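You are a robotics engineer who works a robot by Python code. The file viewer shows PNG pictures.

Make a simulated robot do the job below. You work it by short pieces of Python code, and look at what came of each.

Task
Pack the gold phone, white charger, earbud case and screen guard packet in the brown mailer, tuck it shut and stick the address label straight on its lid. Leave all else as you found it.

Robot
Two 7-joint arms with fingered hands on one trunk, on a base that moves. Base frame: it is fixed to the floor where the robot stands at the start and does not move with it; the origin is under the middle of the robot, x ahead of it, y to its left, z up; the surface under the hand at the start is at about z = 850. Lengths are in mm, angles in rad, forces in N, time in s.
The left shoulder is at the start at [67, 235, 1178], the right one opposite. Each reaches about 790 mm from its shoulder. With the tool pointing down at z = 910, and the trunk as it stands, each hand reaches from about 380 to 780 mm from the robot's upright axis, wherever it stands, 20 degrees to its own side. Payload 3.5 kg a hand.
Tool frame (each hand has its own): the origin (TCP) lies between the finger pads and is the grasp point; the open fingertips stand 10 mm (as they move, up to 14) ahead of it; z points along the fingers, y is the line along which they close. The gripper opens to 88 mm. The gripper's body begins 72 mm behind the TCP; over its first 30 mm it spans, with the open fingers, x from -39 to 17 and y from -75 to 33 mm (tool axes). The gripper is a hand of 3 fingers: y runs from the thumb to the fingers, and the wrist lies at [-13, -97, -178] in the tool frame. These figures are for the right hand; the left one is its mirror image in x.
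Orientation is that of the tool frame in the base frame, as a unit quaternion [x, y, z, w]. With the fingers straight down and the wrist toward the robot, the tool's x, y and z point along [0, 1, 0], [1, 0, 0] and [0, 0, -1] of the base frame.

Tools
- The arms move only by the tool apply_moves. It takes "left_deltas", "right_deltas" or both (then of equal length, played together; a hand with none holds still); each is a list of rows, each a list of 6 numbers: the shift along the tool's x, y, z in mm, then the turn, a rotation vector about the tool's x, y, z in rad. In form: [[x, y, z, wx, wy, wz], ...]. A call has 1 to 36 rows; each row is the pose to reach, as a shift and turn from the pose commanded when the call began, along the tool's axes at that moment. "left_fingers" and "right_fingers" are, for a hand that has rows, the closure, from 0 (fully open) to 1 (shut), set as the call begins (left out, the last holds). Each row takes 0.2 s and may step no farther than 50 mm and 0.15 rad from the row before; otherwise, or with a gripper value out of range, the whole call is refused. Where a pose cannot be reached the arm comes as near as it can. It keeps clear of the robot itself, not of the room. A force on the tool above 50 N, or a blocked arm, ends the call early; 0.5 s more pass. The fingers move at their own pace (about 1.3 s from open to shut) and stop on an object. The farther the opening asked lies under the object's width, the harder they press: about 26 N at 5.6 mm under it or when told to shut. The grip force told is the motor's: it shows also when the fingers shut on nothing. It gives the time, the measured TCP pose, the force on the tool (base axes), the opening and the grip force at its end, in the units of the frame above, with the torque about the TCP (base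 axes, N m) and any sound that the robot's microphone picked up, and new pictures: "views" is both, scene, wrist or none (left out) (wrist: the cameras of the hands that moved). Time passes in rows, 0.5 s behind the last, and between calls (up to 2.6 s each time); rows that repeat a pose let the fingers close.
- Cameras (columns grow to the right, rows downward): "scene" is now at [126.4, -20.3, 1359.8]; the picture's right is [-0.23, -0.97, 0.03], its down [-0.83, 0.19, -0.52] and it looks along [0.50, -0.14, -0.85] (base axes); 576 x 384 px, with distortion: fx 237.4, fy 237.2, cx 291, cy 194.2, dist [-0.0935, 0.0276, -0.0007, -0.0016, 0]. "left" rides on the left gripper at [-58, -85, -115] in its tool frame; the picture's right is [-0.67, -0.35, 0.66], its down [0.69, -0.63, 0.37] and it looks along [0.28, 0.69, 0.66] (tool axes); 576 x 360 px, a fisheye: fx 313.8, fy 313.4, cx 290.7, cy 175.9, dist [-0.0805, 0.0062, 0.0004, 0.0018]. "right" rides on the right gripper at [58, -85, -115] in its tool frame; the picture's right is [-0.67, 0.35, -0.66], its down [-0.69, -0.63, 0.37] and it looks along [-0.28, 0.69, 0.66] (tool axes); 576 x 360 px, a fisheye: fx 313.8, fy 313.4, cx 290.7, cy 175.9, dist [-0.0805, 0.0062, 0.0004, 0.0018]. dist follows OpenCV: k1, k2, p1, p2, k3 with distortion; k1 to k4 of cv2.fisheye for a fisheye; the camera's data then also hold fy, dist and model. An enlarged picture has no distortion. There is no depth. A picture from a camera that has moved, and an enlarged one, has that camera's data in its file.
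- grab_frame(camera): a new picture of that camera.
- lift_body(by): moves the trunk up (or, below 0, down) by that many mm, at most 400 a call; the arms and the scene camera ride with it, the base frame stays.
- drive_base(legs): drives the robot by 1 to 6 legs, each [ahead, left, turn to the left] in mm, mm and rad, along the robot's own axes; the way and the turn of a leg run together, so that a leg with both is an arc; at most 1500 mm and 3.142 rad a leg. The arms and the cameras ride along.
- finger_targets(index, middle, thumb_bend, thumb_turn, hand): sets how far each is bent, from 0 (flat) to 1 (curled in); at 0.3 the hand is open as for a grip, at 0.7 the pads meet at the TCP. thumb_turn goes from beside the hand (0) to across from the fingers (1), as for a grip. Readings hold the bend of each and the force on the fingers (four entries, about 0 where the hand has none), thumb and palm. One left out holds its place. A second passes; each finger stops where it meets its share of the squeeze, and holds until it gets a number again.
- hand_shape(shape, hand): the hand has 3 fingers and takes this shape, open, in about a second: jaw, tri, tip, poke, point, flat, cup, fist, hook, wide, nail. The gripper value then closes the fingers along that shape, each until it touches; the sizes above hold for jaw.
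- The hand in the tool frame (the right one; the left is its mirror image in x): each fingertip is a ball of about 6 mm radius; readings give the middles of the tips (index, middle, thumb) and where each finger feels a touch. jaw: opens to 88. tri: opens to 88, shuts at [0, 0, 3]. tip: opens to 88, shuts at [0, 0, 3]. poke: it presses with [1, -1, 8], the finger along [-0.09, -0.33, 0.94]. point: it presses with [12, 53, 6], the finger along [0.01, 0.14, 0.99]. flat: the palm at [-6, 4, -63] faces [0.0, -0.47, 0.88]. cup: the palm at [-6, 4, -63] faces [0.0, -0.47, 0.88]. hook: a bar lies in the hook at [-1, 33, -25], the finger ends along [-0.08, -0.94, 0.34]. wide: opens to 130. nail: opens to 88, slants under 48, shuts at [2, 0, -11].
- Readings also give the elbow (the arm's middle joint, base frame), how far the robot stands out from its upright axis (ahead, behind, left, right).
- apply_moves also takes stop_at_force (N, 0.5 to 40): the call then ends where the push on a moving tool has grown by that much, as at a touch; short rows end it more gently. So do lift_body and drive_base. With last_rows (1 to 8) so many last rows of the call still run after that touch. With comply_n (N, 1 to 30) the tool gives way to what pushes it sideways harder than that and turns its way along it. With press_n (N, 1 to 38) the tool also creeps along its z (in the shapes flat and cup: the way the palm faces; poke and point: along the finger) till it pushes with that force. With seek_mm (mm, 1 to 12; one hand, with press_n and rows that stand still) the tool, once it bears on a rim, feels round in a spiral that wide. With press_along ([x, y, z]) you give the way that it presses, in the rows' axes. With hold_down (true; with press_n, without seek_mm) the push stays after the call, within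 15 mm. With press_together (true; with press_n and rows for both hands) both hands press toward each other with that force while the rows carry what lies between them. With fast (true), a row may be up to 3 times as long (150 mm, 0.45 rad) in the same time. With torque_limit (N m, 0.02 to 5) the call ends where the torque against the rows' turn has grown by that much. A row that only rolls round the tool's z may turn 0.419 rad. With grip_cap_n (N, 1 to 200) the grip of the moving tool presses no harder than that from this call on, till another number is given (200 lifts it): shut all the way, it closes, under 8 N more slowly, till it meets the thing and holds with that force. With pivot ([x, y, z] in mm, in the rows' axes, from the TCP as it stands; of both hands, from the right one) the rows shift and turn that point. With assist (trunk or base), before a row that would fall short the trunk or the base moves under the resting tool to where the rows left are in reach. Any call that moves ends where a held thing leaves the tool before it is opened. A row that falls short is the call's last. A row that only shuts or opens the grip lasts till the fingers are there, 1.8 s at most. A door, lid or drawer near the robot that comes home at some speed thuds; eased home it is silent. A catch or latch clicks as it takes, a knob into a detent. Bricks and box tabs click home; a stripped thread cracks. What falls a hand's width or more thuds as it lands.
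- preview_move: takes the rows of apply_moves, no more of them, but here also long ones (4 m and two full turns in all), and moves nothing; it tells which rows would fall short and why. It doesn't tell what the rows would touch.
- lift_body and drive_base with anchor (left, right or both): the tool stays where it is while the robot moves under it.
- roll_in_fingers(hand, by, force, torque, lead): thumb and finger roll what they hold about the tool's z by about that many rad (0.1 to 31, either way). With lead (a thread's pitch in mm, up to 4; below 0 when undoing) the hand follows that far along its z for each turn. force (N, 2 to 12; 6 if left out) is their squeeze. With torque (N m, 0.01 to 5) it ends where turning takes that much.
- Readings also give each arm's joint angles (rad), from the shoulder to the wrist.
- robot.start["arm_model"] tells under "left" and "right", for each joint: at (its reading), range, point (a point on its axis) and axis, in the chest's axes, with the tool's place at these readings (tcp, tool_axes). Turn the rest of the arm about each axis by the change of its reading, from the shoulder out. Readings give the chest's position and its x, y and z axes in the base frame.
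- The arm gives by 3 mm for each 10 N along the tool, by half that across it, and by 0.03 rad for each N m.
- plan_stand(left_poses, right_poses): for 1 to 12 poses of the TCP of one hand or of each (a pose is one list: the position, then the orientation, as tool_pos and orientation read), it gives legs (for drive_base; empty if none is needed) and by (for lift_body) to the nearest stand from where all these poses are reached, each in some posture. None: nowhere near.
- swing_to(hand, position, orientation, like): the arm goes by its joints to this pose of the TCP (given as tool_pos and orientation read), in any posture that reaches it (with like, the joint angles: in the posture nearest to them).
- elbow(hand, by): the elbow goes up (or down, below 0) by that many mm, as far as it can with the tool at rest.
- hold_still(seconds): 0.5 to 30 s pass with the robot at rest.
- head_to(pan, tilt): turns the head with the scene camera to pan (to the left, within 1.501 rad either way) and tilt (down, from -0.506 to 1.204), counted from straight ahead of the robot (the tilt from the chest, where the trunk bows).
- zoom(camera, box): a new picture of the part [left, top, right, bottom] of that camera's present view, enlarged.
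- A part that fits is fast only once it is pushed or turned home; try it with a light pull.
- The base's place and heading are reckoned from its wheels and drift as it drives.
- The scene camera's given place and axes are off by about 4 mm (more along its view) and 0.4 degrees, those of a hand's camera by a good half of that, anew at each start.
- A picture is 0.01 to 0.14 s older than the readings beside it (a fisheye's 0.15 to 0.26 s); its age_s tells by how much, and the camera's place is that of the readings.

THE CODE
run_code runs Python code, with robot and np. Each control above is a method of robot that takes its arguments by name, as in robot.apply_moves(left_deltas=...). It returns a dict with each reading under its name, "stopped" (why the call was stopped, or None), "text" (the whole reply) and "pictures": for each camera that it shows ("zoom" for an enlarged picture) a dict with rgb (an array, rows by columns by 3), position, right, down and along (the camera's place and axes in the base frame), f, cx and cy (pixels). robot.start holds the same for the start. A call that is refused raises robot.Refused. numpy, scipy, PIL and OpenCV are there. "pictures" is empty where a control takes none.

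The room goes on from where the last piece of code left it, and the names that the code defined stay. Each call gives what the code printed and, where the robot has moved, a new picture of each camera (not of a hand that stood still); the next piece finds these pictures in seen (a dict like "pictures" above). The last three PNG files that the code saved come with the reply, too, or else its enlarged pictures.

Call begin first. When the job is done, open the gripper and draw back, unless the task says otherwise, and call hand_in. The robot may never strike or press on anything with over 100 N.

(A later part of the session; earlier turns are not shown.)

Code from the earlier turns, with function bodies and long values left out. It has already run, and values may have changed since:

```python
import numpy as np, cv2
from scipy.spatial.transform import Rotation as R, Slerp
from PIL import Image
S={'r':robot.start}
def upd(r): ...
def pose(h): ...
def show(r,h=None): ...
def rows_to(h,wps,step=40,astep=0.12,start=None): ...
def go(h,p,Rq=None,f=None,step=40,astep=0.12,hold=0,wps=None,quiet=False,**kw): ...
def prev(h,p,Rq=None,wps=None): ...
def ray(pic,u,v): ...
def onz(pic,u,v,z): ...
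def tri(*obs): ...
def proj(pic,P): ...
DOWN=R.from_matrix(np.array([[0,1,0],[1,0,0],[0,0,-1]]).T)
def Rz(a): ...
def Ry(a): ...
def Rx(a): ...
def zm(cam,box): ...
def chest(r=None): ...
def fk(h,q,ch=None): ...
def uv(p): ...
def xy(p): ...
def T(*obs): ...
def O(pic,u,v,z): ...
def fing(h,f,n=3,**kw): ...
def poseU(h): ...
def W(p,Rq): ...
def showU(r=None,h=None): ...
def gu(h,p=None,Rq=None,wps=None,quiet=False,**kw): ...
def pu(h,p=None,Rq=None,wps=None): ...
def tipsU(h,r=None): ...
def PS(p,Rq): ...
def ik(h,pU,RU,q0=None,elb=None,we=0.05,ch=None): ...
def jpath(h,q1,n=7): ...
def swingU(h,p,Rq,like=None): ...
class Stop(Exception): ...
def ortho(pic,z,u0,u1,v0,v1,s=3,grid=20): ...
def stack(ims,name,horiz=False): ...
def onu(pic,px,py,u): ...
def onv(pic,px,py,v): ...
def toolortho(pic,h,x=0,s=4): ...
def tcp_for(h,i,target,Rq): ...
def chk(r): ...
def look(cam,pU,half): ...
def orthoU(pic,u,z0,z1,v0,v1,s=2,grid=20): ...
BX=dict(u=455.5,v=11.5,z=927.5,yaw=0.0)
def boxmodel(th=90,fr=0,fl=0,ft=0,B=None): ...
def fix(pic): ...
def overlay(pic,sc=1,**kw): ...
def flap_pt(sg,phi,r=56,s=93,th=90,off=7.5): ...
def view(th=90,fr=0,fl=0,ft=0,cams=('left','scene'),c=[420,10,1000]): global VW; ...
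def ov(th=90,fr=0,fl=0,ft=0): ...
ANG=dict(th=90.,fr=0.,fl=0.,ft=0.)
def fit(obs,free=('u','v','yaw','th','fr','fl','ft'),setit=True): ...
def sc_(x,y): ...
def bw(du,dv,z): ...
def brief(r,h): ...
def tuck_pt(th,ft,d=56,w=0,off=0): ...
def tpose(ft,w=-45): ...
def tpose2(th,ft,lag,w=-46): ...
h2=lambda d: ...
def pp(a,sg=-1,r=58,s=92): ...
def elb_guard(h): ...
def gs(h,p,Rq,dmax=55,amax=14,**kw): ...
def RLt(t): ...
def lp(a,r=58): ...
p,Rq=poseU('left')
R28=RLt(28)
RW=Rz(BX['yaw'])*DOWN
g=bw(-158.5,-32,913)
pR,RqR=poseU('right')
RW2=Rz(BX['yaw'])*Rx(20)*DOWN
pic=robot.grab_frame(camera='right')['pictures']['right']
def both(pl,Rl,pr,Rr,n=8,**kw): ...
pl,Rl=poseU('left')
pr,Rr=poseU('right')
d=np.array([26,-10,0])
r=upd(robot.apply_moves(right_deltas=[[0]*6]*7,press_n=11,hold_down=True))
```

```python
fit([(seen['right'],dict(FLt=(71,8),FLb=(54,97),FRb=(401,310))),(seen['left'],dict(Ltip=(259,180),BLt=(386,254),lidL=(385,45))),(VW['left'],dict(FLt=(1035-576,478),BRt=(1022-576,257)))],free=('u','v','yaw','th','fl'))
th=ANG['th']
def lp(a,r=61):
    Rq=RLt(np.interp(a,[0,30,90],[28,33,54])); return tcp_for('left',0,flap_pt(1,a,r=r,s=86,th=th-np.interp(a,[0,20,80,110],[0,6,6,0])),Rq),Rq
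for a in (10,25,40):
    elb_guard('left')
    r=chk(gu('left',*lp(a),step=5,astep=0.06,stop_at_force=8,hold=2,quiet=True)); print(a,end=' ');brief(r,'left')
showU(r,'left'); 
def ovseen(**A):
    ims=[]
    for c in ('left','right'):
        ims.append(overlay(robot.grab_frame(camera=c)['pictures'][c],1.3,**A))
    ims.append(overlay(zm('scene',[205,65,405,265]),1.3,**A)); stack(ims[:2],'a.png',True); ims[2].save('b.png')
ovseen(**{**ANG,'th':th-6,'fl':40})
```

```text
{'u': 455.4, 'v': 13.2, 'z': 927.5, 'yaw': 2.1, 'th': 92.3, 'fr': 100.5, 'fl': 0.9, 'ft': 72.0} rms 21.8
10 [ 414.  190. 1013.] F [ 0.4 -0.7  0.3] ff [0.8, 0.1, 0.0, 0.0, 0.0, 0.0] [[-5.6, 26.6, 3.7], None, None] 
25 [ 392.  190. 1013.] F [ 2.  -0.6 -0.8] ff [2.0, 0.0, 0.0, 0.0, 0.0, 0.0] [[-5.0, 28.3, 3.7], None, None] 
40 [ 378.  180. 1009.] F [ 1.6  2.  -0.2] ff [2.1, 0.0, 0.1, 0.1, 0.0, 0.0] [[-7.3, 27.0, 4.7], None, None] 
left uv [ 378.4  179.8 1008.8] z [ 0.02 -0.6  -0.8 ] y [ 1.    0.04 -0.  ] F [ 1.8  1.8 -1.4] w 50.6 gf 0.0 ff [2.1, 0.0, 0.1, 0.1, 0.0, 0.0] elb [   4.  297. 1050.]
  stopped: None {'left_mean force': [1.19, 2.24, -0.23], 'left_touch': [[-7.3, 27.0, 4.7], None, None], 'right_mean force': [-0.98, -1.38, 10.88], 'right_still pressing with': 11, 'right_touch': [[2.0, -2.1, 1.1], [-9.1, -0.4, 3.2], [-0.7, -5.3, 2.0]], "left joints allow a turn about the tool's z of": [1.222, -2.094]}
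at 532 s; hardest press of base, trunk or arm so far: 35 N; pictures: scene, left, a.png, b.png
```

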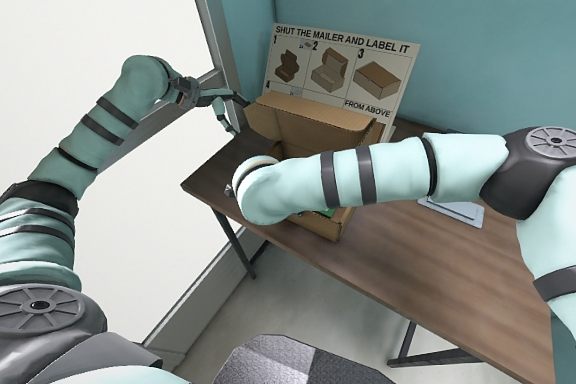

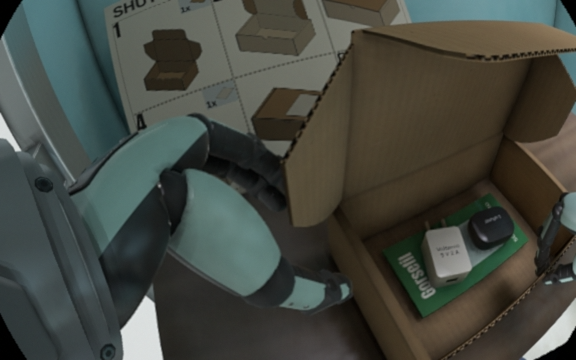

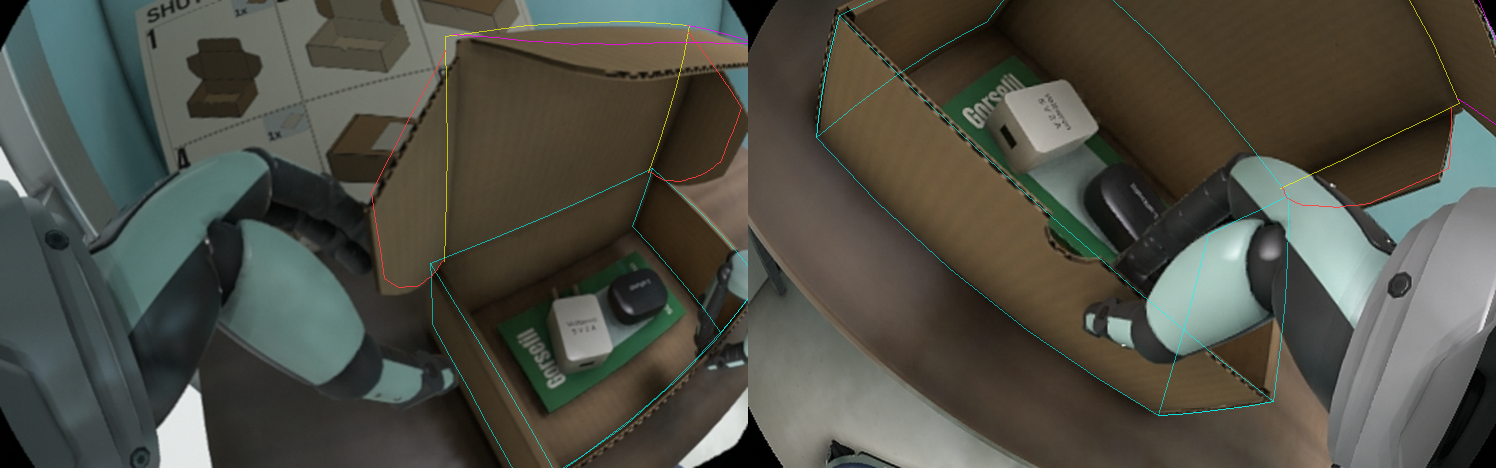

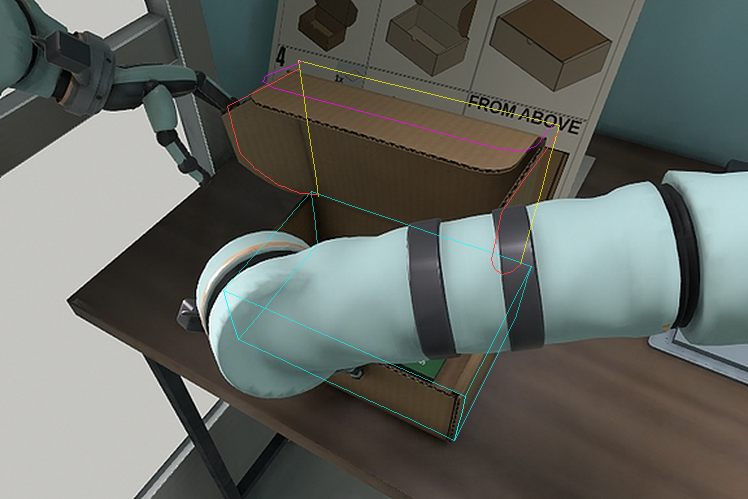

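```python
def elb_guard(h):
    e=uv(S['r'][h+'_elbow'])
    if e[2]<985 and e[0]>110 and -640<e[1]:
        r=chk(upd(robot.elbow(hand=h,by=float(1060-e[2])))); print('  raised elbow',e.round(0),'->',uv(r[h+'_elbow']).round(0))
    elif h=='left' and e[1]>295 and e[2]>1000:
        r=chk(upd(robot.elbow(hand=h,by=-50))); print('  lowered left elbow',e.round(0),'->',uv(r[h+'_elbow']).round(0))
def lp(a,r=58):
    Rq=RLt(np.interp(a,[0,30,90],[28,33,54])); return tcp_for('left',0,flap_pt(1,a,r=r,s=86,th=np.interp(a,[40,80,110,135],[82,83,88,92])),Rq),Rq
for a in (55,70,85,100,115):
    elb_guard('left')
    r=chk(gu('left',*lp(a),step=5,astep=0.06,stop_at_force=8,hold=2,quiet=True)); print(a,end=' ');brief(r,'left')
showU(r,'left')
ovseen(**{**ANG,'th':89,'fl':115})
```

```text
lowered left elbow [   4.  297. 1050.] -> [  29.  275. 1006.]
55 [ 363.  169. 1006.] F [2.5 1.4 0. ] ff [2.2, 0.1, 0.1, 0.1, 0.0, 0.0] [[-6.9, 29.9, 5.5], None, None] 
70 [ 357.  155. 1007.] F [ 1.5  1.7 -0. ] ff [1.6, 0.0, 0.1, 0.0, 0.1, 0.1] [[-8.9, 31.9, 9.9], None, None] 
85 [ 355.  142. 1003.] F [0.3 1.6 0.7] ff [1.5, 0.0, 0.1, 0.0, 0.0, 0.0] [[-8.3, 32.6, 9.3], None, None] 
100 [ 354.  126. 1008.] F [0.3 1.9 0.5] ff [1.4, 0.1, 0.1, 0.0, 0.0, 0.0] [[-8.2, 32.8, 9.8], None, None] 
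115 [ 364.  108. 1010.] F [-0.4  1.9  0.6] ff [1.4, 0.1, 0.0, 0.0, 0.1, 0.0] [[-7.9, 34.0, 10.0], None, None] 
left uv [ 363.6  108.4 1009.8] z [ 0.03 -0.81 -0.58] y [1.   0.04 0.  ] F [-1.   1.5  1.4] w 51.4 gf 0.0 ff [1.4, 0.1, 0.0, 0.0, 0.1, 0.0] elb [ 14. 256. 965.]
  stopped: None {'left_mean force': [-0.78, 1.76, 0.63], 'left_touch': [[-7.9, 34.0, 10.0], None, None], 'right_mean force': [-1.86, -2.29, 10.9], 'right_still pressing with': 11, 'right_touch': [[3.5, -1.4, 0.8], [-8.9, 0.4, 2.5], [-0.6, -4.0, 0.7]], "left joints allow a turn about the tool's z of": [1.396, -1.92]}
at 540 s; hardest press of base, trunk or arm so far: 35 N; pictures: scene, left, a.png, b.png
```

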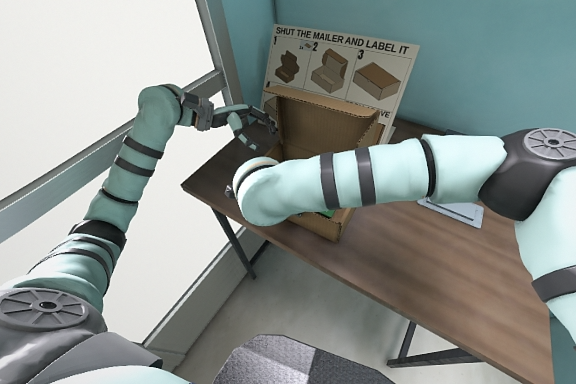

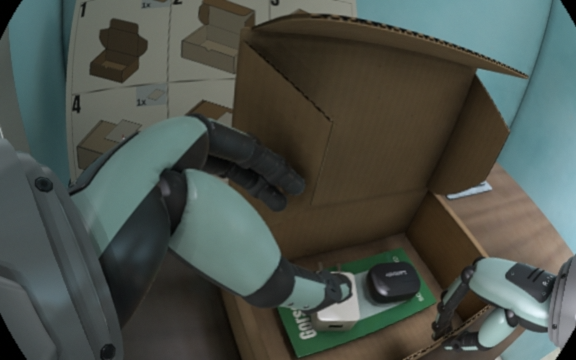

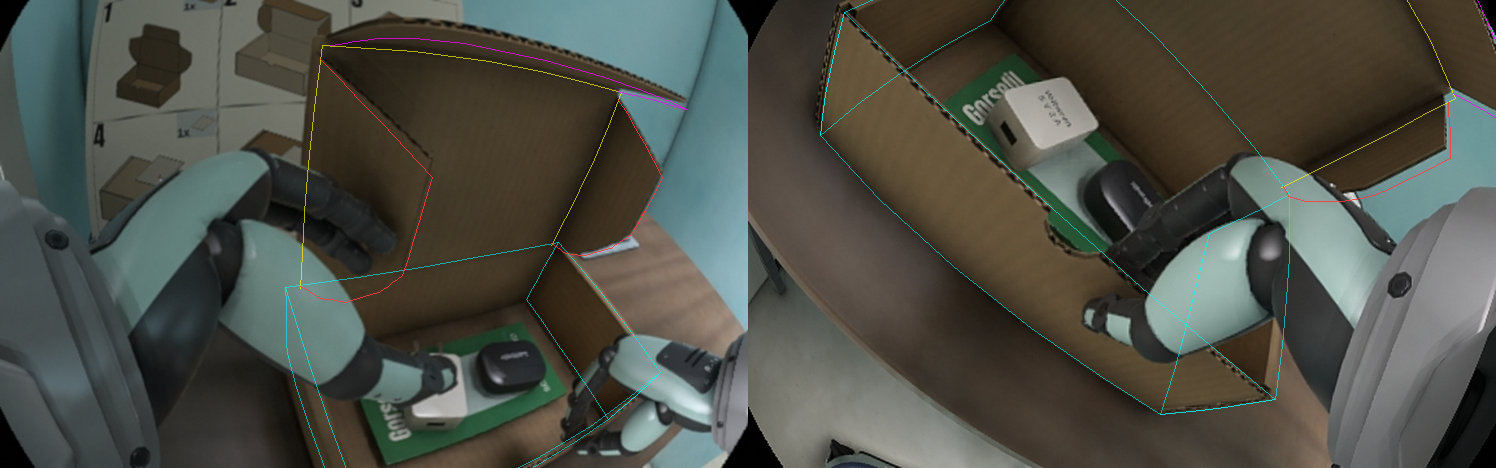

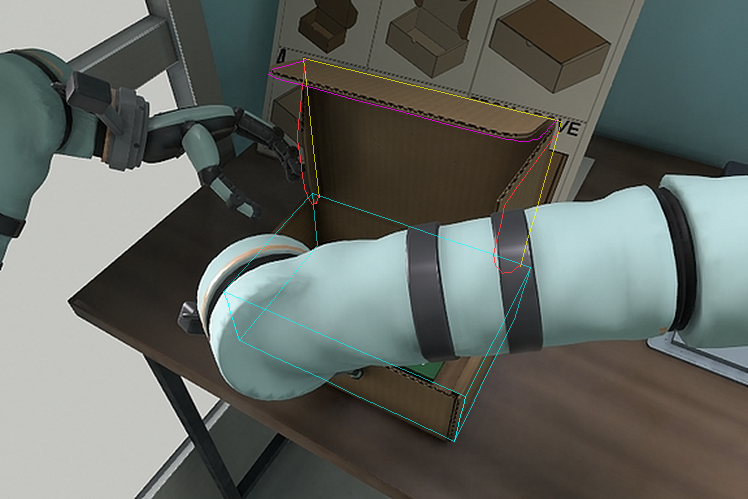

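```python
def lp(a,r=58):
    Rq=RLt(54); return tcp_for('left',0,flap_pt(1,a,r=r,s=86,th=np.interp(a,[80,115,137],[86,91,95])),Rq),Rq
for a in (126,137):
    r=chk(gu('left',*lp(a),step=4,astep=0.06,stop_at_force=8,hold=3,quiet=True)); print(a,end=' ');brief(r,'left')
overlay(robot.grab_frame(camera='left')['pictures']['left'],1.3,**{**ANG,'th':95,'fl':137}).save('c.png')
r=chk(gu('left',wps=[lp(120),lp(100),lp(85)],step=6,stop_at_force=5))
ovseen(**{**ANG,'th':92,'fl':98})
```

```text
126 [ 374.  103. 1015.] F [-0.6  1.4 -0.1] ff [1.5, 0.0, 0.0, 0.0, 0.0, 0.0] [[-8.2, 33.1, 10.1], None, None] 
137 [ 383.   91. 1015.] F [-1.   1.2 -0.2] ff [1.5, 0.0, 0.1, 0.0, 0.0, 0.0] [[-8.3, 36.9, 5.7], None, None] 
left uv [ 358.1  140.2 1006.5] z [ 0.03 -0.81 -0.59] y [1.   0.04 0.  ] F [-0.8  0.7  0.7] w 51.3 gf 0.1 ff [0.1, 0.0, 0.0, 0.1, 0.0, 0.1] elb [  6. 256. 966.]
  stopped: None {'right_still pressing with': 11, 'right_touch': [[4.0, -0.7, 3.1], [-9.4, -0.5, 3.2], [0.1, -4.5, 0.9]], "left joints allow a turn about the tool's z of": [1.222, -1.92]}
at 546 s; hardest press of base, trunk or arm so far: 35 N; pictures: scene, left, c.png, a.png, b.png
```

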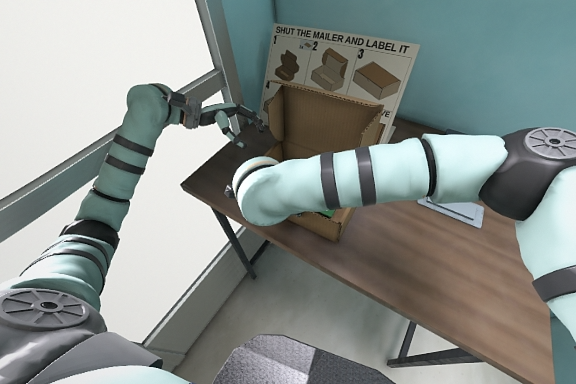

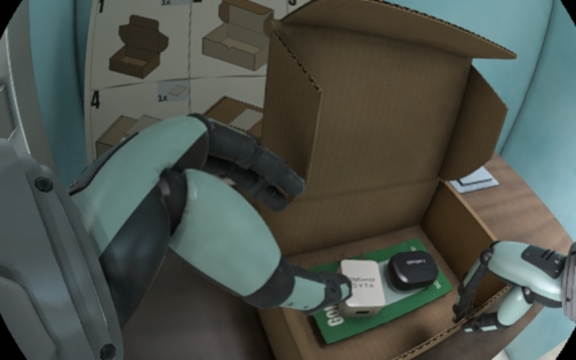

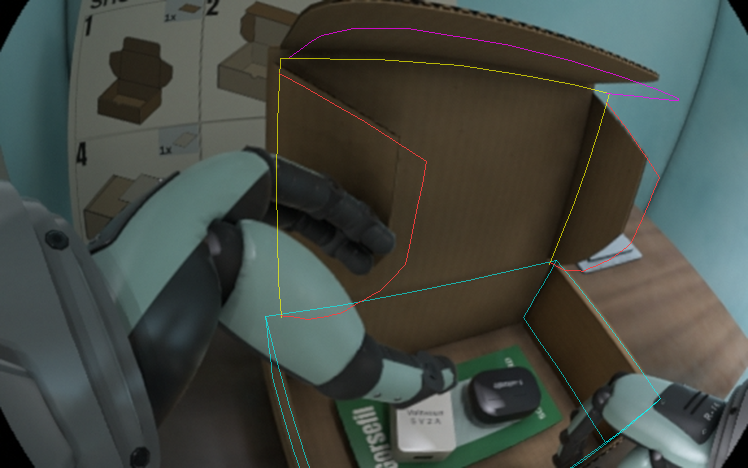

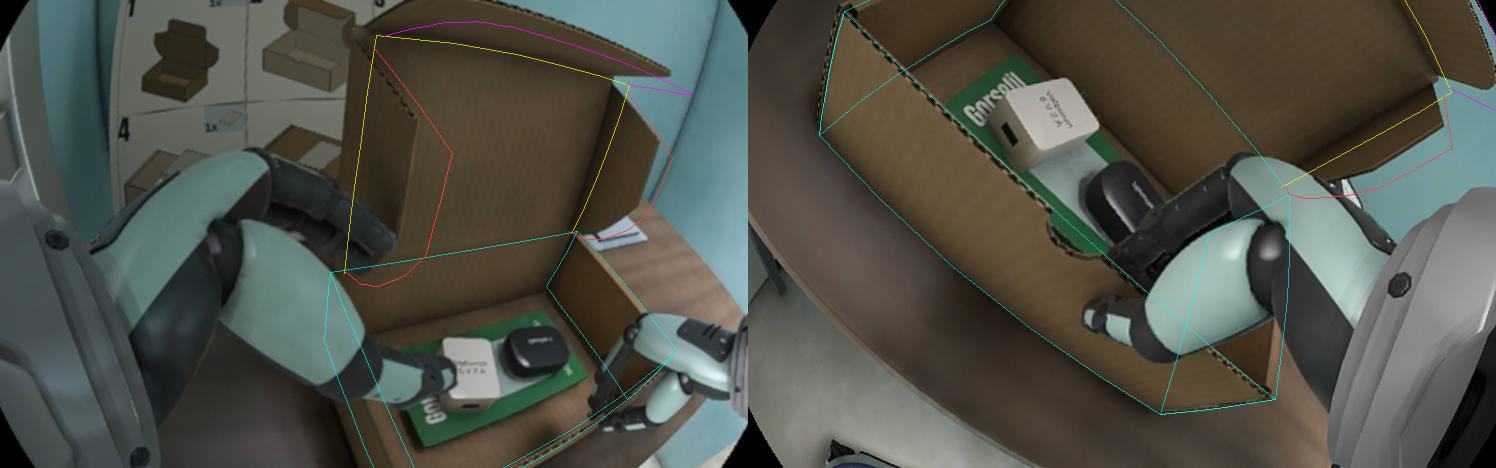

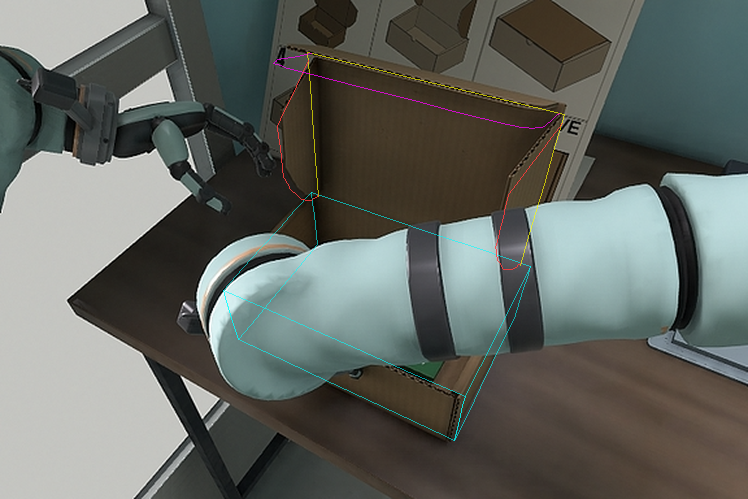

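```python
r=fing('right',0.6,4)
p,Rq=poseU('right')
chk(gu('right',p+[-2,0,55],Rq,step=8,stop_at_force=3))
gs('left',[330,185,1030],Rz(-25)*Rx(-25)*DOWN,step=12,stop_at_force=4)
gs('right',[300,-130,1020],Rz(25)*DOWN,stop_at_force=4)
gs('right',[390,-300,1085],Rz(40)*Rx(12)*DOWN)
VW={'scene':zm('scene',[225,60,425,260]),'right':look('right',[420,10,990],110),'left':look('left',[420,10,990],150)}
Image.fromarray(VW['scene']['rgb']).resize((1152,768),Image.LANCZOS).save('a.png'); Image.fromarray(VW['right']['rgb']).resize((1152,1152),Image.LANCZOS).save('b.png'); Image.fromarray(VW['left']['rgb']).resize((1152,1152),Image.LANCZOS).save('c.png')
```

```text
right uv [295.5 -17.2 960.7] z [-0. -0. -1.] y [ 1.   -0.03 -0.  ] F [ 0.5 -0.1 -0.9] w 32.9 gf 0.0 ff [0.0, 0.1, 0.0, 0.0, 0.0, 0.1] elb [ 302. -289. 1201.]
  stopped: None {"right joints allow a turn about the tool's z of": [0.175, -3.316]}
left uv [ 330.2  184.8 1029.5] z [-0.18 -0.39 -0.9 ] y [ 0.91 -0.42 -0.  ] F [-0.2 -0.6 -0.2] w 51.2 gf 0.0 ff [0.0, 0.0, 0.0, 0.0, 0.0, 0.0] elb [  27.  288. 1042.]
  stopped: None {"left joints allow a turn about the tool's z of": [0.698, -2.443]}
right uv [ 298.7 -132.  1021.4] z [-0.01 -0.   -1.  ] y [ 0.91  0.42 -0.01] F [0.3 0.6 0.6] w 32.9 gf 0.1 ff [0.1, 0.0, 0.0, 0.0, 0.0, 0.1] elb [ 344. -441. 1197.]
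  stopped: None {"right joints allow a turn about the tool's z of": [1.396, -2.443]}
right uv [ 389.8 -301.4 1085.1] z [-0.13  0.16 -0.98] y [ 0.77  0.64 -0.  ] F [0.6 0.4 0.3] w 32.9 gf 0.0 ff [0.0, 0.0, 0.1, 0.0, 0.1, 0.0] elb [ 268. -656. 1152.]
  stopped: None {"right joints allow a turn about the tool's z of": [2.094, -1.396]}
at 565 s; hardest press of base, trunk or arm so far: 35 N; pictures: scene, right, left, a.png, b.png, c.png
```

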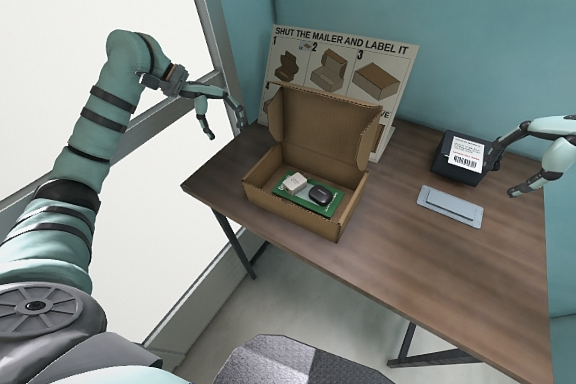

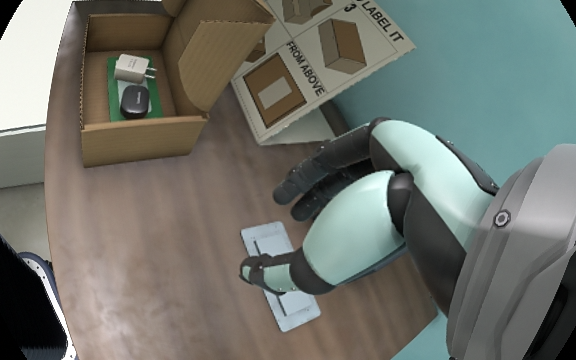

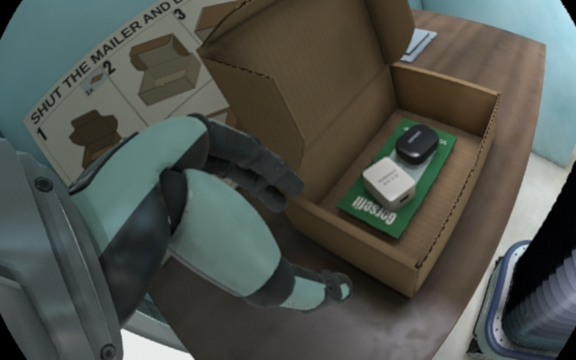

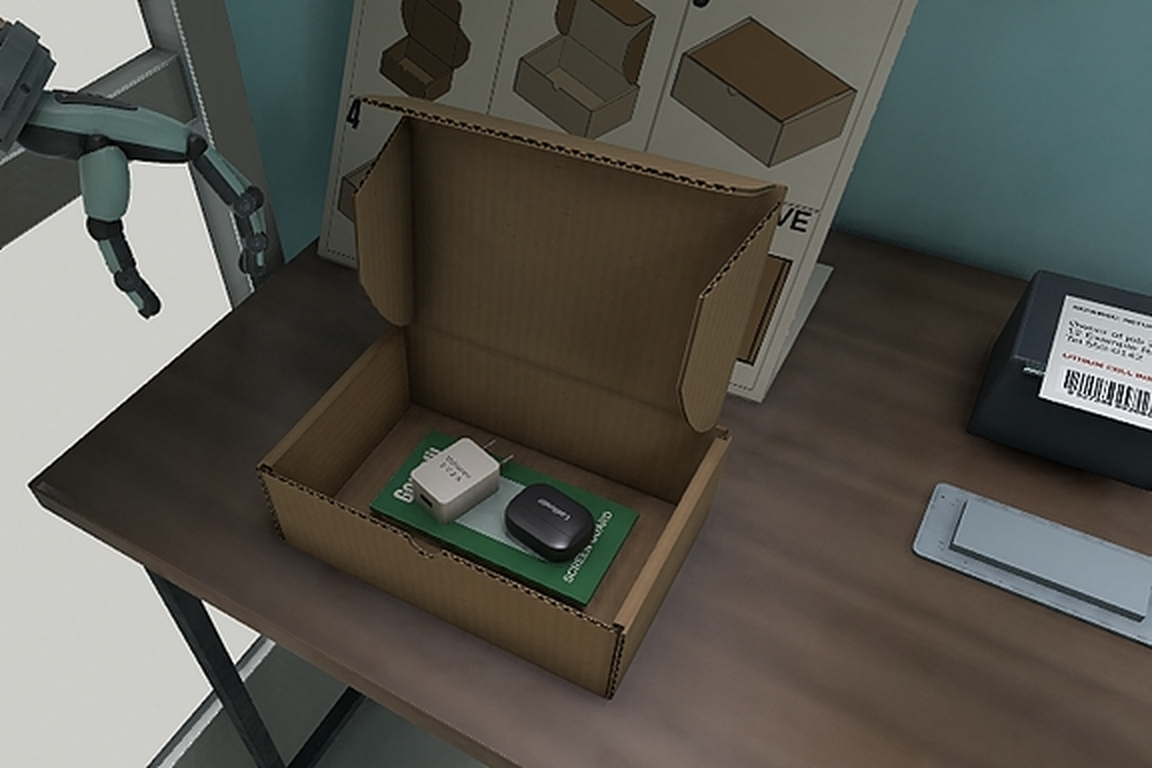

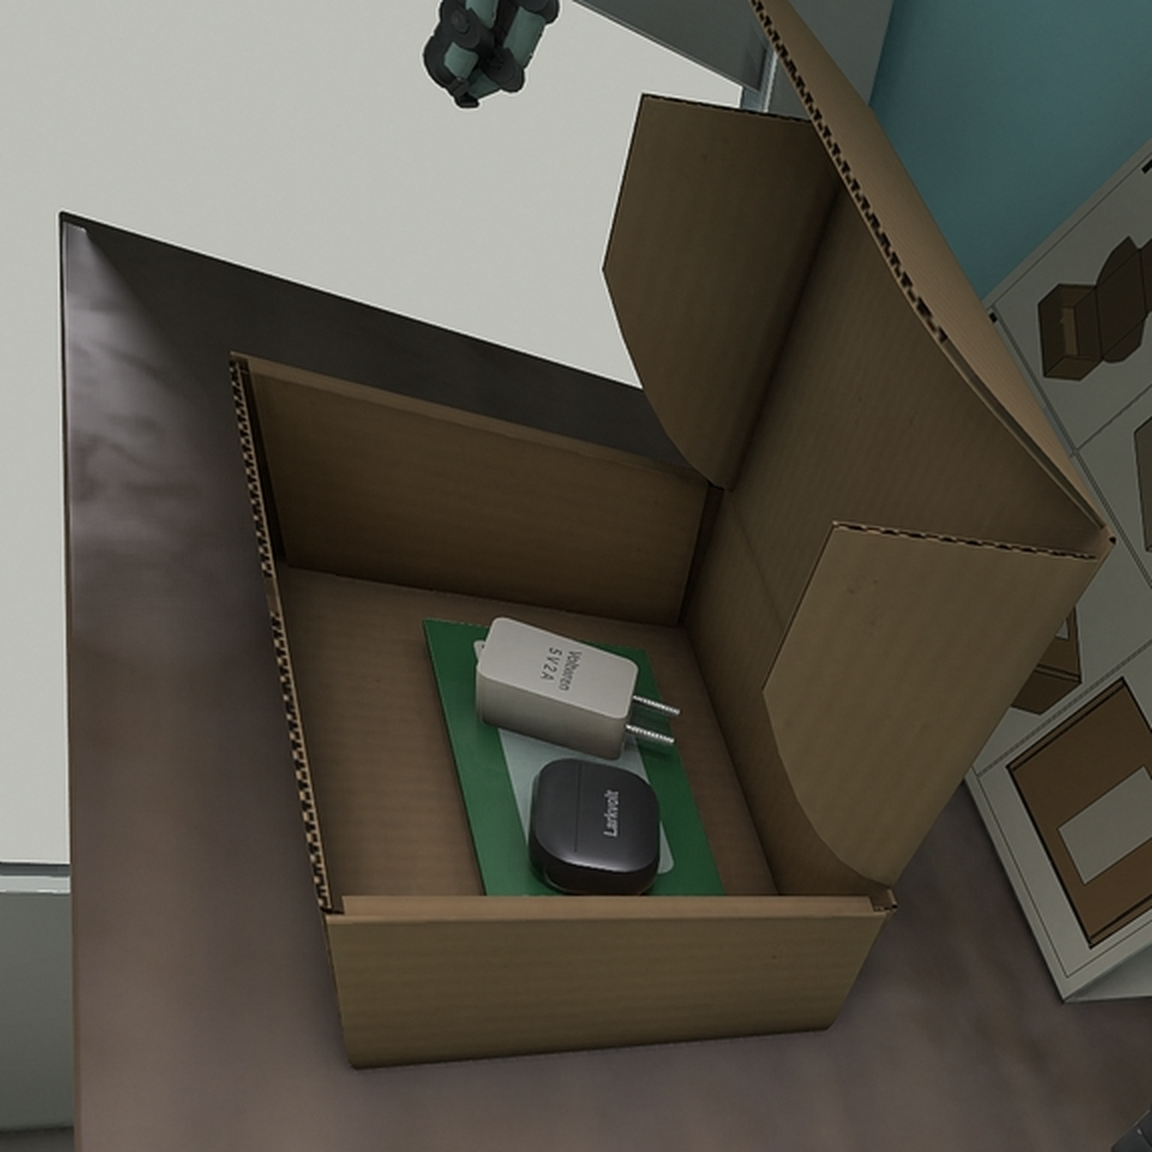

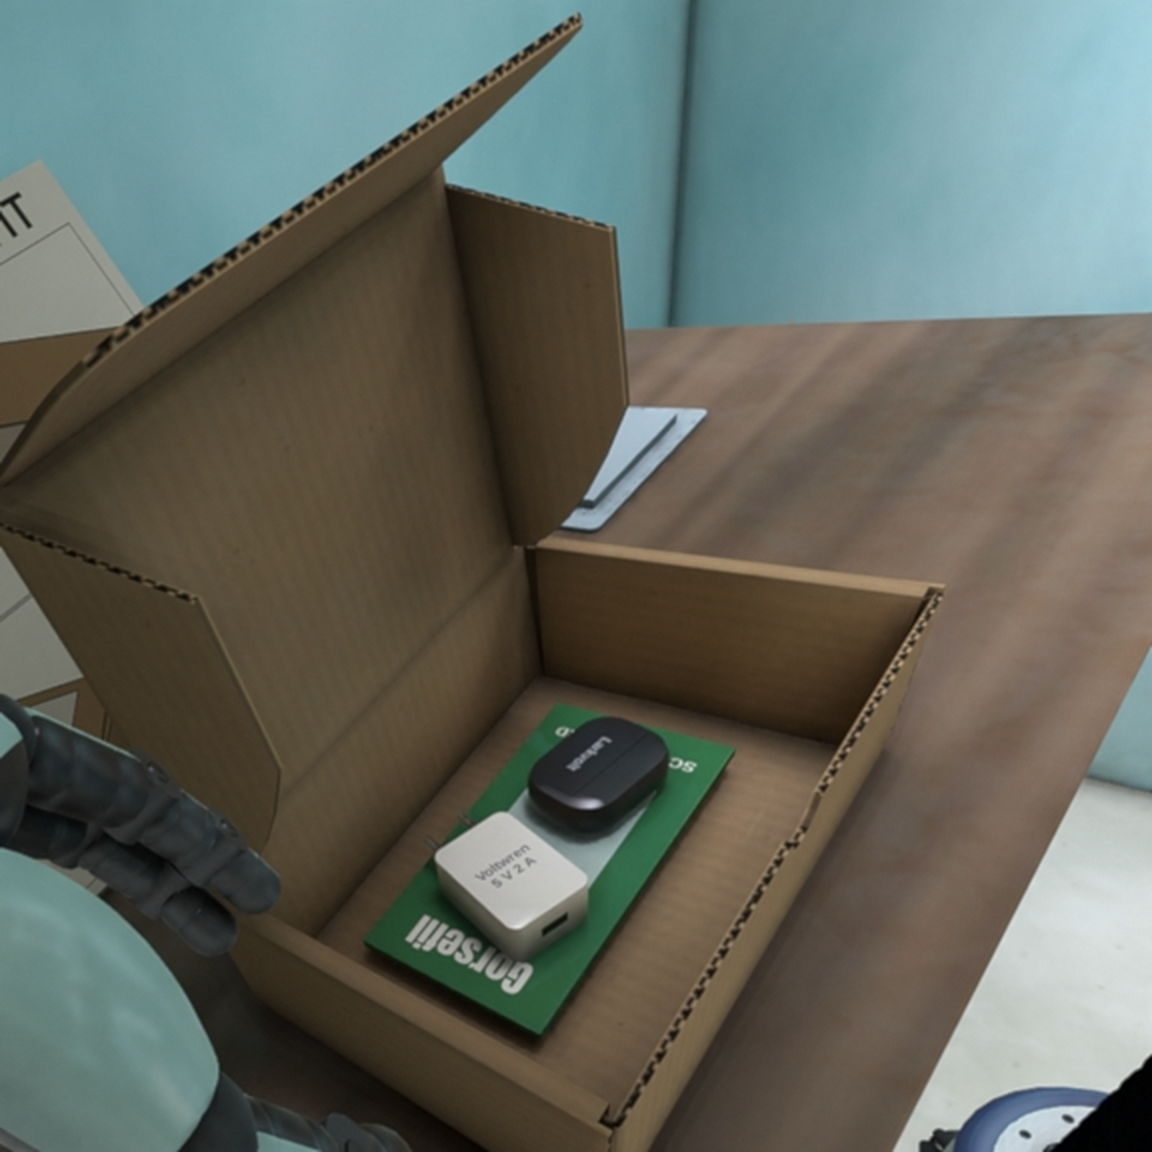

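```python
ANG.update(th=100,fr=98,fl=93,ft=72)
OBS=[(VW['right'],h2(dict(FRt=(324,914),FLt=(230,351),FRb=(351,1068),BRt=(896,910),BRb=(830,1030),Rtip=(834,522),Rlow=(763,692),Ltip=(643,95),Llow=(603,268),lidR=(1110,538),tuckR3=(905,300)))),
     (VW['scene'],h2(dict(FLt=(257,468),FRt=(624,630),FRb=(610,699),FLb=(281,540),BRt=(732,434),Ltip=(357,193),Llow=(360,283),Rtip=(701,298),Rlow=(678,390),lidR=(786,190)))),
     (VW['left'],h2(dict(FRt=(946,587),FLt=(610,1128),Rtip=(614,229),Rlow=(628,404),Ltip=(199,599),Llow=(280,772),lidR=(444,168),tuckR3=(556,28),tuckL3=(128,325))))]
fit(OBS)
print('hand cams only'); fit([OBS[0],OBS[2]],setit=False)
print(T((VW['right'],321.5,47.5),(VW['scene'],178.5,96.5)),T((VW['left'],99.5,299.5),(VW['right'],321.5,47.5)),T((VW['left'],307,114.5),(VW['right'],417,261)))
print(T((VW['left'],473,293.5),(VW['right'],162,457)),T((VW['left'],305,564),(VW['right'],115,175.5)))
ov(**ANG)
```

```text
{'u': 456.2, 'v': 17.4, 'z': 927.5, 'yaw': 1.6, 'th': 98.4, 'fr': 99.0, 'fl': 98.7, 'ft': 73.1} rms 4.1
hand cams only
{'u': 456.5, 'v': 17.8, 'z': 927.5, 'yaw': 1.6, 'th': 98.4, 'fr': 97.9, 'fl': 99.0, 'ft': 73.2} rms 4.8
(array([ 408.1,  129.3, 1056.7]), [2.5, 2.5]) (array([ 404.6,  118.8, 1058.1]), [0.2, 0.2]) (array([ 409.3,  -86.3, 1059.7]), [0.8, 0.8])
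(array([ 296.5, -110.5,  930.5]), [3.0, 3.0]) (array([290.8, 134.9, 928.6]), [2.1, 2.1])
at 565 s; hardest press of base, trunk or arm so far: 35 N; pictures: a.png
```

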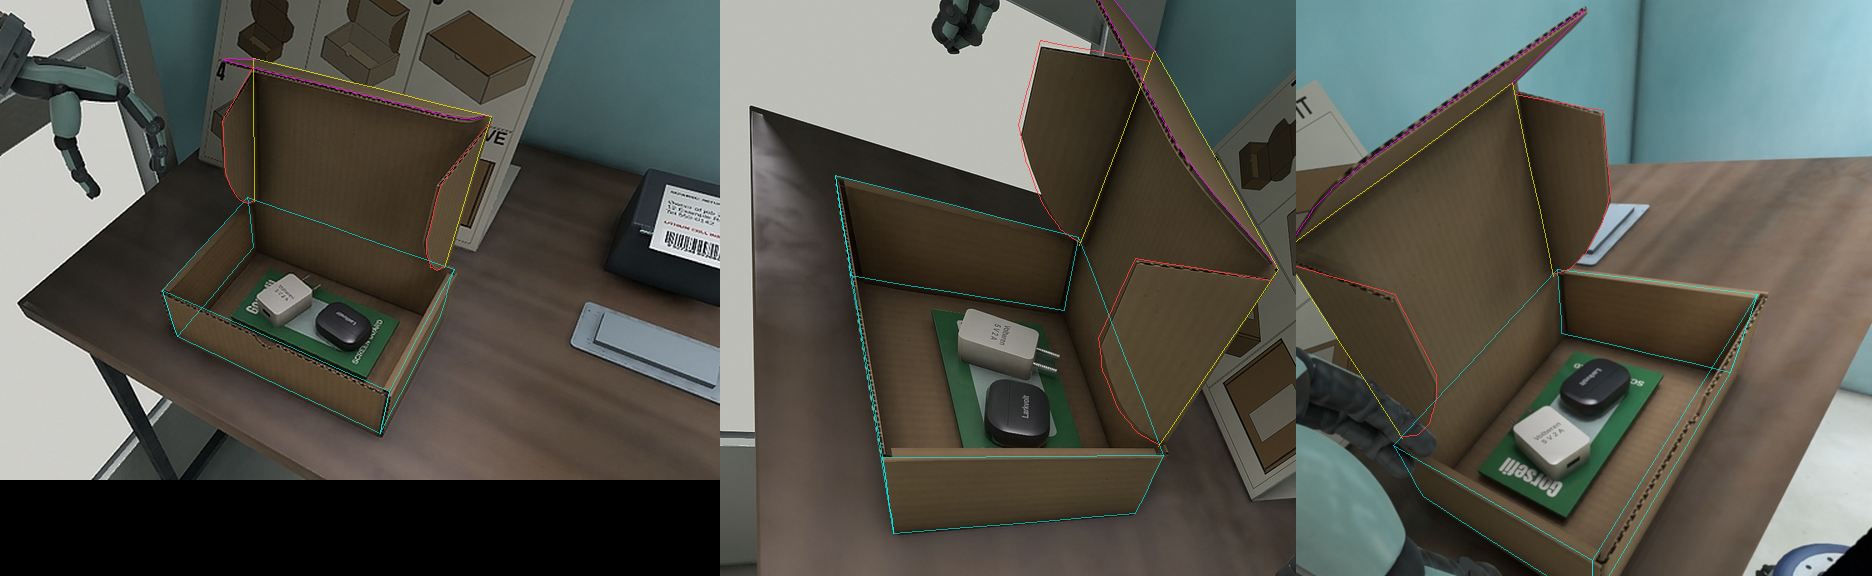

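```python
def cp(th,ft,d=48,w=58,off=7.5,p=None):
    p=np.interp(th,[60,98],[30,8]) if p is None else p
    Rq=Rz(BX['yaw']+12)*Ry(-p)*DOWN
    return tcp_for('right',2,tuck_pt(th,ft,d,w,off),Rq),Rq
r=fing('right',0.28,4)
SCH=[(97,84),(90,90),(80,94),(70,97),(60,100),(50,103),(40,106),(33,108),(28,109),(24,106),(21,103)]
pu('right',wps=[([420,-180,1170],Rz(20)*Ry(-8)*DOWN),cp(98.4,73,off=45)]+[cp(*s) for s in SCH])
RLs=Rz(-90+BX['yaw'])*DOWN
pu('left',wps=[([400,200,1000],Rz(-70)*DOWN),(bw(35,150,960),RLs),(bw(30,90,900),RLs),(bw(14,90,900),RLs)])
for s in SCH: print(s,cp(*s)[0].round(0))
```

```text
right hand would fall short: row 11, 12, 13 (row 11: the arm would meet the robot's body; short by 34.0 mm and 0.017 rad; another posture of the arm reaches the last pose; with assist the robot looks for a place from which the rows are in reach)
right fingertips at the last pose, as now bent (base frame): [[335.0, 161.0, 975.0], [340.0, 147.0, 975.0], [277.0, 129.0, 938.0]]
left hand would fall short: row 10, 11 (row 10: the arm is stretched; short by 20.0 mm and 0.07 rad; another posture of the arm reaches the last pose; with assist the robot looks for a place from which the rows are in reach)
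left fingertips at the last pose, as now bent (base frame): [[439.0, 165.0, 898.0], [453.0, 167.0, 898.0], [430.0, 229.0, 899.0]]
(97, 84) [ 465.   83. 1109.]
(90, 90) [ 443.   82. 1102.]
(80, 94) [ 414.   81. 1091.]
(70, 97) [ 388.   80. 1077.]
(60, 100) [ 366.   79. 1059.]
(50, 103) [ 351.   79. 1035.]
(40, 106) [ 340.   78. 1008.]
(33, 108) [335.  78. 989.]
(28, 109) [333.  78. 976.]
(24, 106) [329.  78. 966.]
(21, 103) [326.  78. 958.]
at 566 s; hardest press of base, trunk or arm so far: 35 N; pictures: scene, right
```

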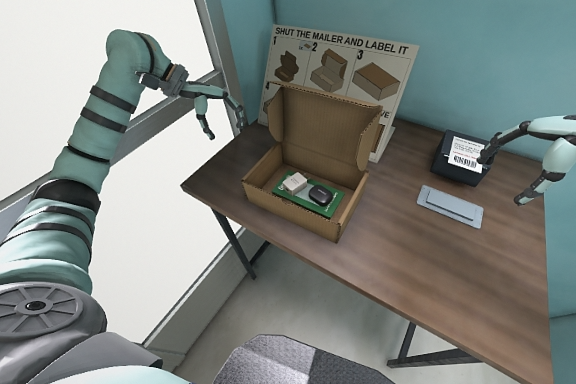

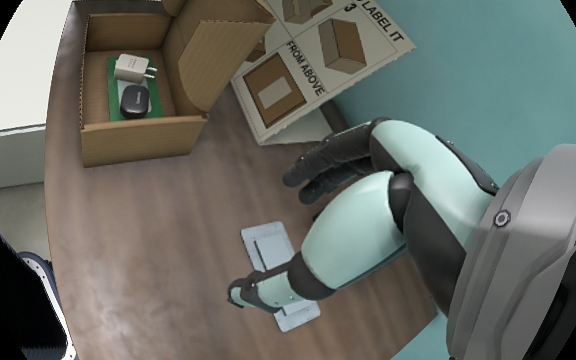

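```python
def cp(th,ft,d=48,w=52,off=7.5,p=None):
    p=np.interp(th,[60,98],[30,15]) if p is None else p
    roll=np.interp(th,[45,98],[5,25])
    Rq=Rz(BX['yaw']+10)*Ry(-p)*Rx(roll)*DOWN
    return tcp_for('right',2,tuck_pt(th,ft,d,w,off),Rq),Rq
pu('right',wps=[([420,-180,1170],Rz(20)*Ry(-12)*Rx(20)*DOWN),cp(98.4,73,off=40)]+[cp(*s) for s in SCH])
for yw,ry in ((-60,0),(-70,-8),(-50,0)):
    RLs=Rz(yw)*Ry(ry)*DOWN
    pu('left',wps=[([400,200,1000],RLs),(bw(30,150,950),RLs),(bw(28,95,900),RLs),(bw(14,95,900),RLs)])
```

```text
every row is in reach
right fingertips at the last pose, as now bent (base frame): [[337.0, 153.0, 976.0], [343.0, 139.0, 974.0], [278.0, 123.0, 938.0]]
every row is in reach
left fingertips at the last pose, as now bent (base frame): [[453.0, 175.0, 898.0], [464.0, 183.0, 898.0], [415.0, 226.0, 899.0]]
every row is in reach
left fingertips at the last pose, as now bent (base frame): [[448.0, 172.0, 902.0], [461.0, 179.0, 902.0], [420.0, 229.0, 894.0]]
every row is in reach
left fingertips at the last pose, as now bent (base frame): [[457.0, 178.0, 898.0], [467.0, 188.0, 898.0], [411.0, 222.0, 899.0]]
at 566 s; hardest press of base, trunk or arm so far: 35 N; pictures: scene
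```

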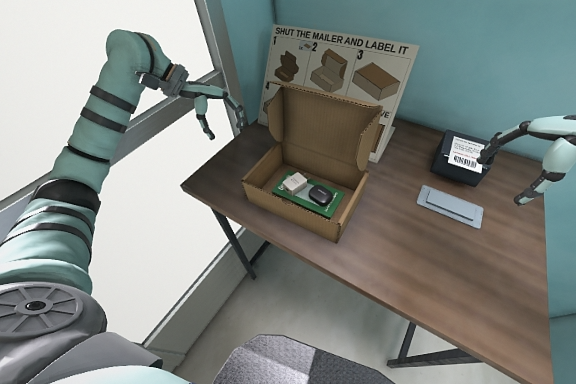

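```python
r=upd(robot.hand_shape(shape='point',hand='left')); print(r['left_fingertips'])
RLs=Rz(-65)*DOWN
pu('left',wps=[([380,200,1000],RLs),(tcp_for('left',0,bw(25,150,940),RLs),RLs),(tcp_for('left',0,bw(22,70,898),RLs),RLs),(tcp_for('left',0,bw(8,70,898),RLs),RLs)])
gs('right',[410,-200,1165],Rz(20)*Ry(-12)*Rx(20)*DOWN)
r=gs('right',*cp(98.4,73,off=40),stop_at_force=4); print(tipsU('right'))
r=gs('right',*cp(98.4,73,off=12),step=6,stop_at_force=2.5,hold=1); print(tipsU('right'))
VW={'scene':zm('scene',[225,40,425,260]),'left':look('left',[430,30,1050],170)}; ov(**ANG)
```

```text
[[-12.4, 56.6, -1.9], [8.0, -6.0, -45.9], [-16.2, 27.3, -20.7]]
every row is in reach
left fingertips at the last pose, as now bent (base frame): [[436.0, 176.0, 899.0], [416.0, 238.0, 943.0], [416.0, 197.0, 918.0]]
right uv [ 410.3 -200.  1166.9] z [ 0.07  0.39 -0.92] y [0.92 0.33 0.21] F [-0.3 -0.1 -0.3] w 65.0 gf 0.0 ff [0.1, 0.1, 0.1, 0.1, 0.0, 0.0] elb [ 319. -575. 1188.]
  stopped: None {"right joints allow a turn about the tool's z of": [1.571, -2.094]}
right uv [ 485.7   75.3 1152.3] z [ 0.14  0.46 -0.88] y [0.94 0.2  0.26] F [0.3 0.3 0. ] w 65.0 gf 0.1 ff [0.0, 0.1, 0.0, 0.0, 0.0, 0.1] elb [ 315. -310. 1190.]
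  stopped: None {"right joints allow a turn about the tool's z of": [0.524, -1.571]}
[[ 520.3   89.5 1161.1]
 [ 524.2   75.3 1154.3]
 [ 449.6   69.4 1140.3]]
right uv [ 477.1   72.9 1124.5] z [ 0.15  0.46 -0.88] y [0.95 0.19 0.26] F [ 0.7 -0.   0.9] w 65.0 gf 0.1 ff [0.0, 0.0, 0.1, 0.1, 0.0, 0.0] elb [ 320. -312. 1171.]
  stopped: None {"right joints allow a turn about the tool's z of": [0.698, -1.571]}
[[ 511.9   86.7 1133.3]
 [ 515.6   72.4 1126.5]
 [ 441.    67.4 1112.5]]
at 589 s; hardest press of base, trunk or arm so far: 35 N; pictures: scene, right, left, a.png
```

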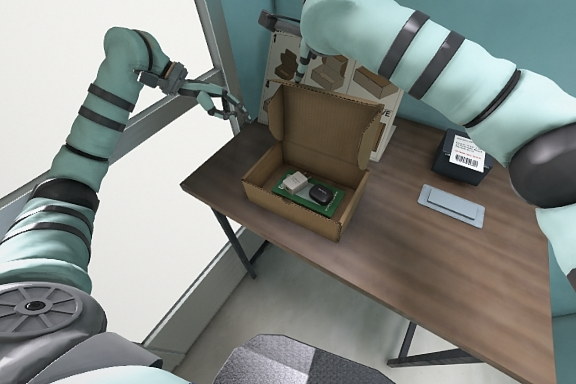

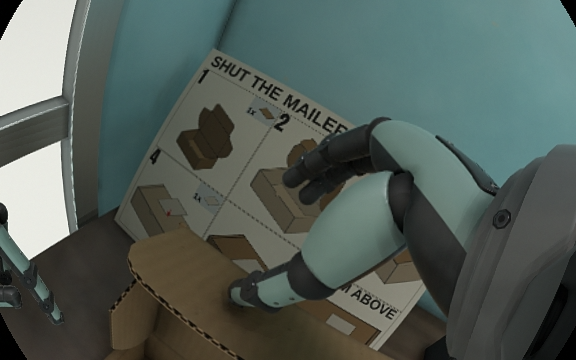

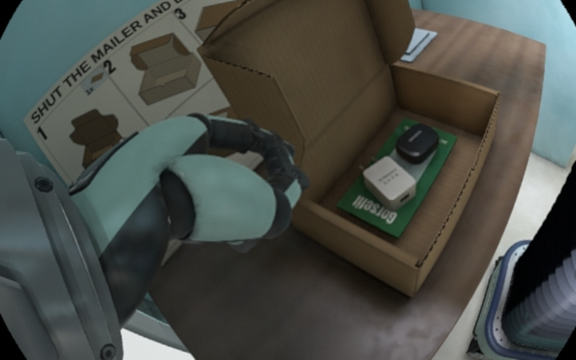

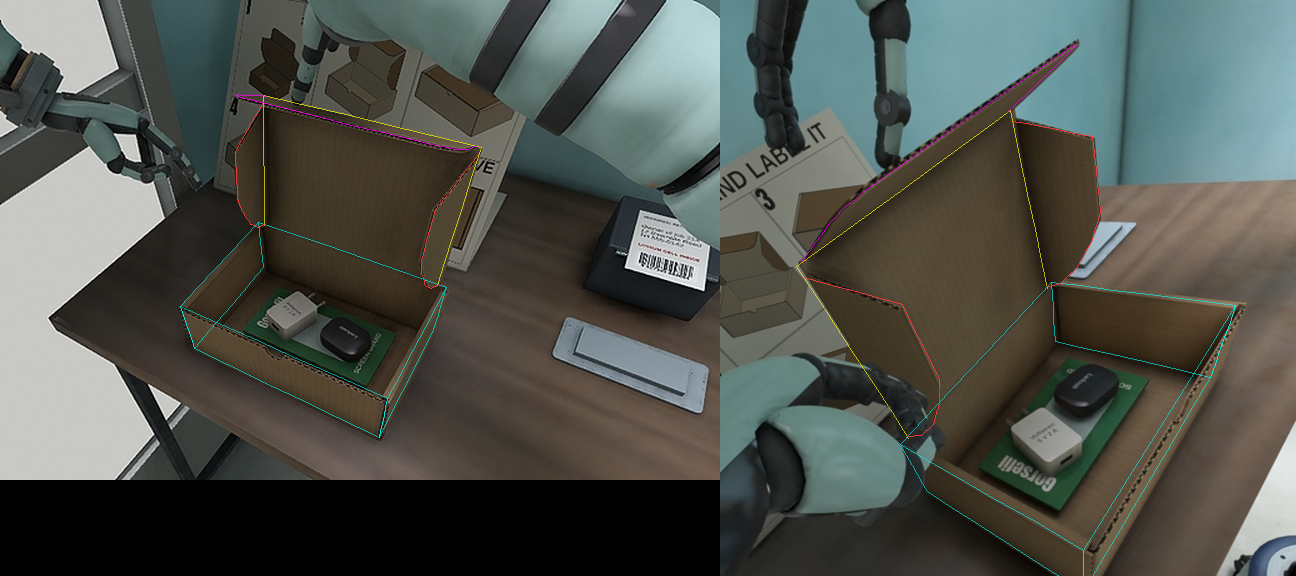

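```python
gs('left',[395,205,990],RLs,step=12,stop_at_force=3)
for s in [(98,78),(96,86),(90,91),(80,94),(70,97)]:
    r=chk(gu('right',*cp(*s),step=4,astep=0.05,stop_at_force=8,hold=2,quiet=True)); print(s,end=' ');brief(r,'right')
showU()
ANG.update(th=70,ft=97)
VW={'scene':zm('scene',[225,40,425,260]),'left':look('left',[400,30,1000],170)}; ov(**ANG)
```

```text
left uv [395.3 206.2 989.2] z [-0.  0. -1.] y [ 0.43 -0.91 -0.  ] F [0.3 0.1 0.2] w 0.0 gf 0.2 ff [0.1, 0.1, 0.1, 0.0, 0.0, 0.0] elb [ 113.  237. 1038.]
  stopped: None {"left joints allow a turn about the tool's z of": [0.524, -2.618]}
(98, 78) [ 470.   76. 1117.] F [-0.2  0.2  0.9] ff [0.1, 0.0, 0.0, 0.0, 0.8, 0.0] [None, None, [-4.6, -42.0, 8.9]] 
(96, 86) [ 460.   74. 1110.] F [-0.2  0.2  2.6] ff [0.0, 0.1, 0.1, 0.1, 2.4, 0.1] [None, None, [-3.9, -43.3, 9.3]] 
(90, 91) [ 442.   75. 1106.] F [-0.2  0.7  2.5] ff [0.0, 0.0, 0.0, 0.0, 2.1, 0.0] [None, None, [-4.9, -42.0, 8.3]] 
(80, 94) [ 415.   72. 1094.] F [0.3 0.1 2.8] ff [0.0, 0.0, 0.1, 0.1, 2.6, 0.0] [None, None, [-5.2, -41.7, 8.4]] 
(70, 97) [ 388.   74. 1077.] F [-0.3 -0.4  2.1] ff [0.1, 0.0, 0.0, 0.0, 2.1, 0.0] [None, None, [-4.8, -41.8, 9.5]] 
left uv [395.4 206.  989.4] z [-0.  0. -1.] y [ 0.43 -0.91 -0.  ] F [0.  0.1 0.4] w 0.0 gf 0.1 ff [0.1, 0.0, 0.0, 0.0, 0.0, 0.1] elb [ 118.  237. 1040.]
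right uv [ 388.5   74.  1076.8] z [ 0.37  0.32 -0.87] y [0.88 0.18 0.44] F [-0.2 -0.4  2.3] w 63.0 gf 0.1 ff [0.1, 0.0, 0.0, 0.0, 2.1, 0.0] elb [ 308. -293. 1150.]
  stopped: None {'left_mean force': [-0.42, 0.06, 0.21], 'right_mean force': [-0.17, -0.46, 2.14], 'right_touch': [None, None, [-4.8, -41.8, 9.5]], "right joints allow a turn about the tool's z of": [0.698, -1.396]}
at 603 s; hardest press of base, trunk or arm so far: 35 N; pictures: scene, right, left, a.png
```

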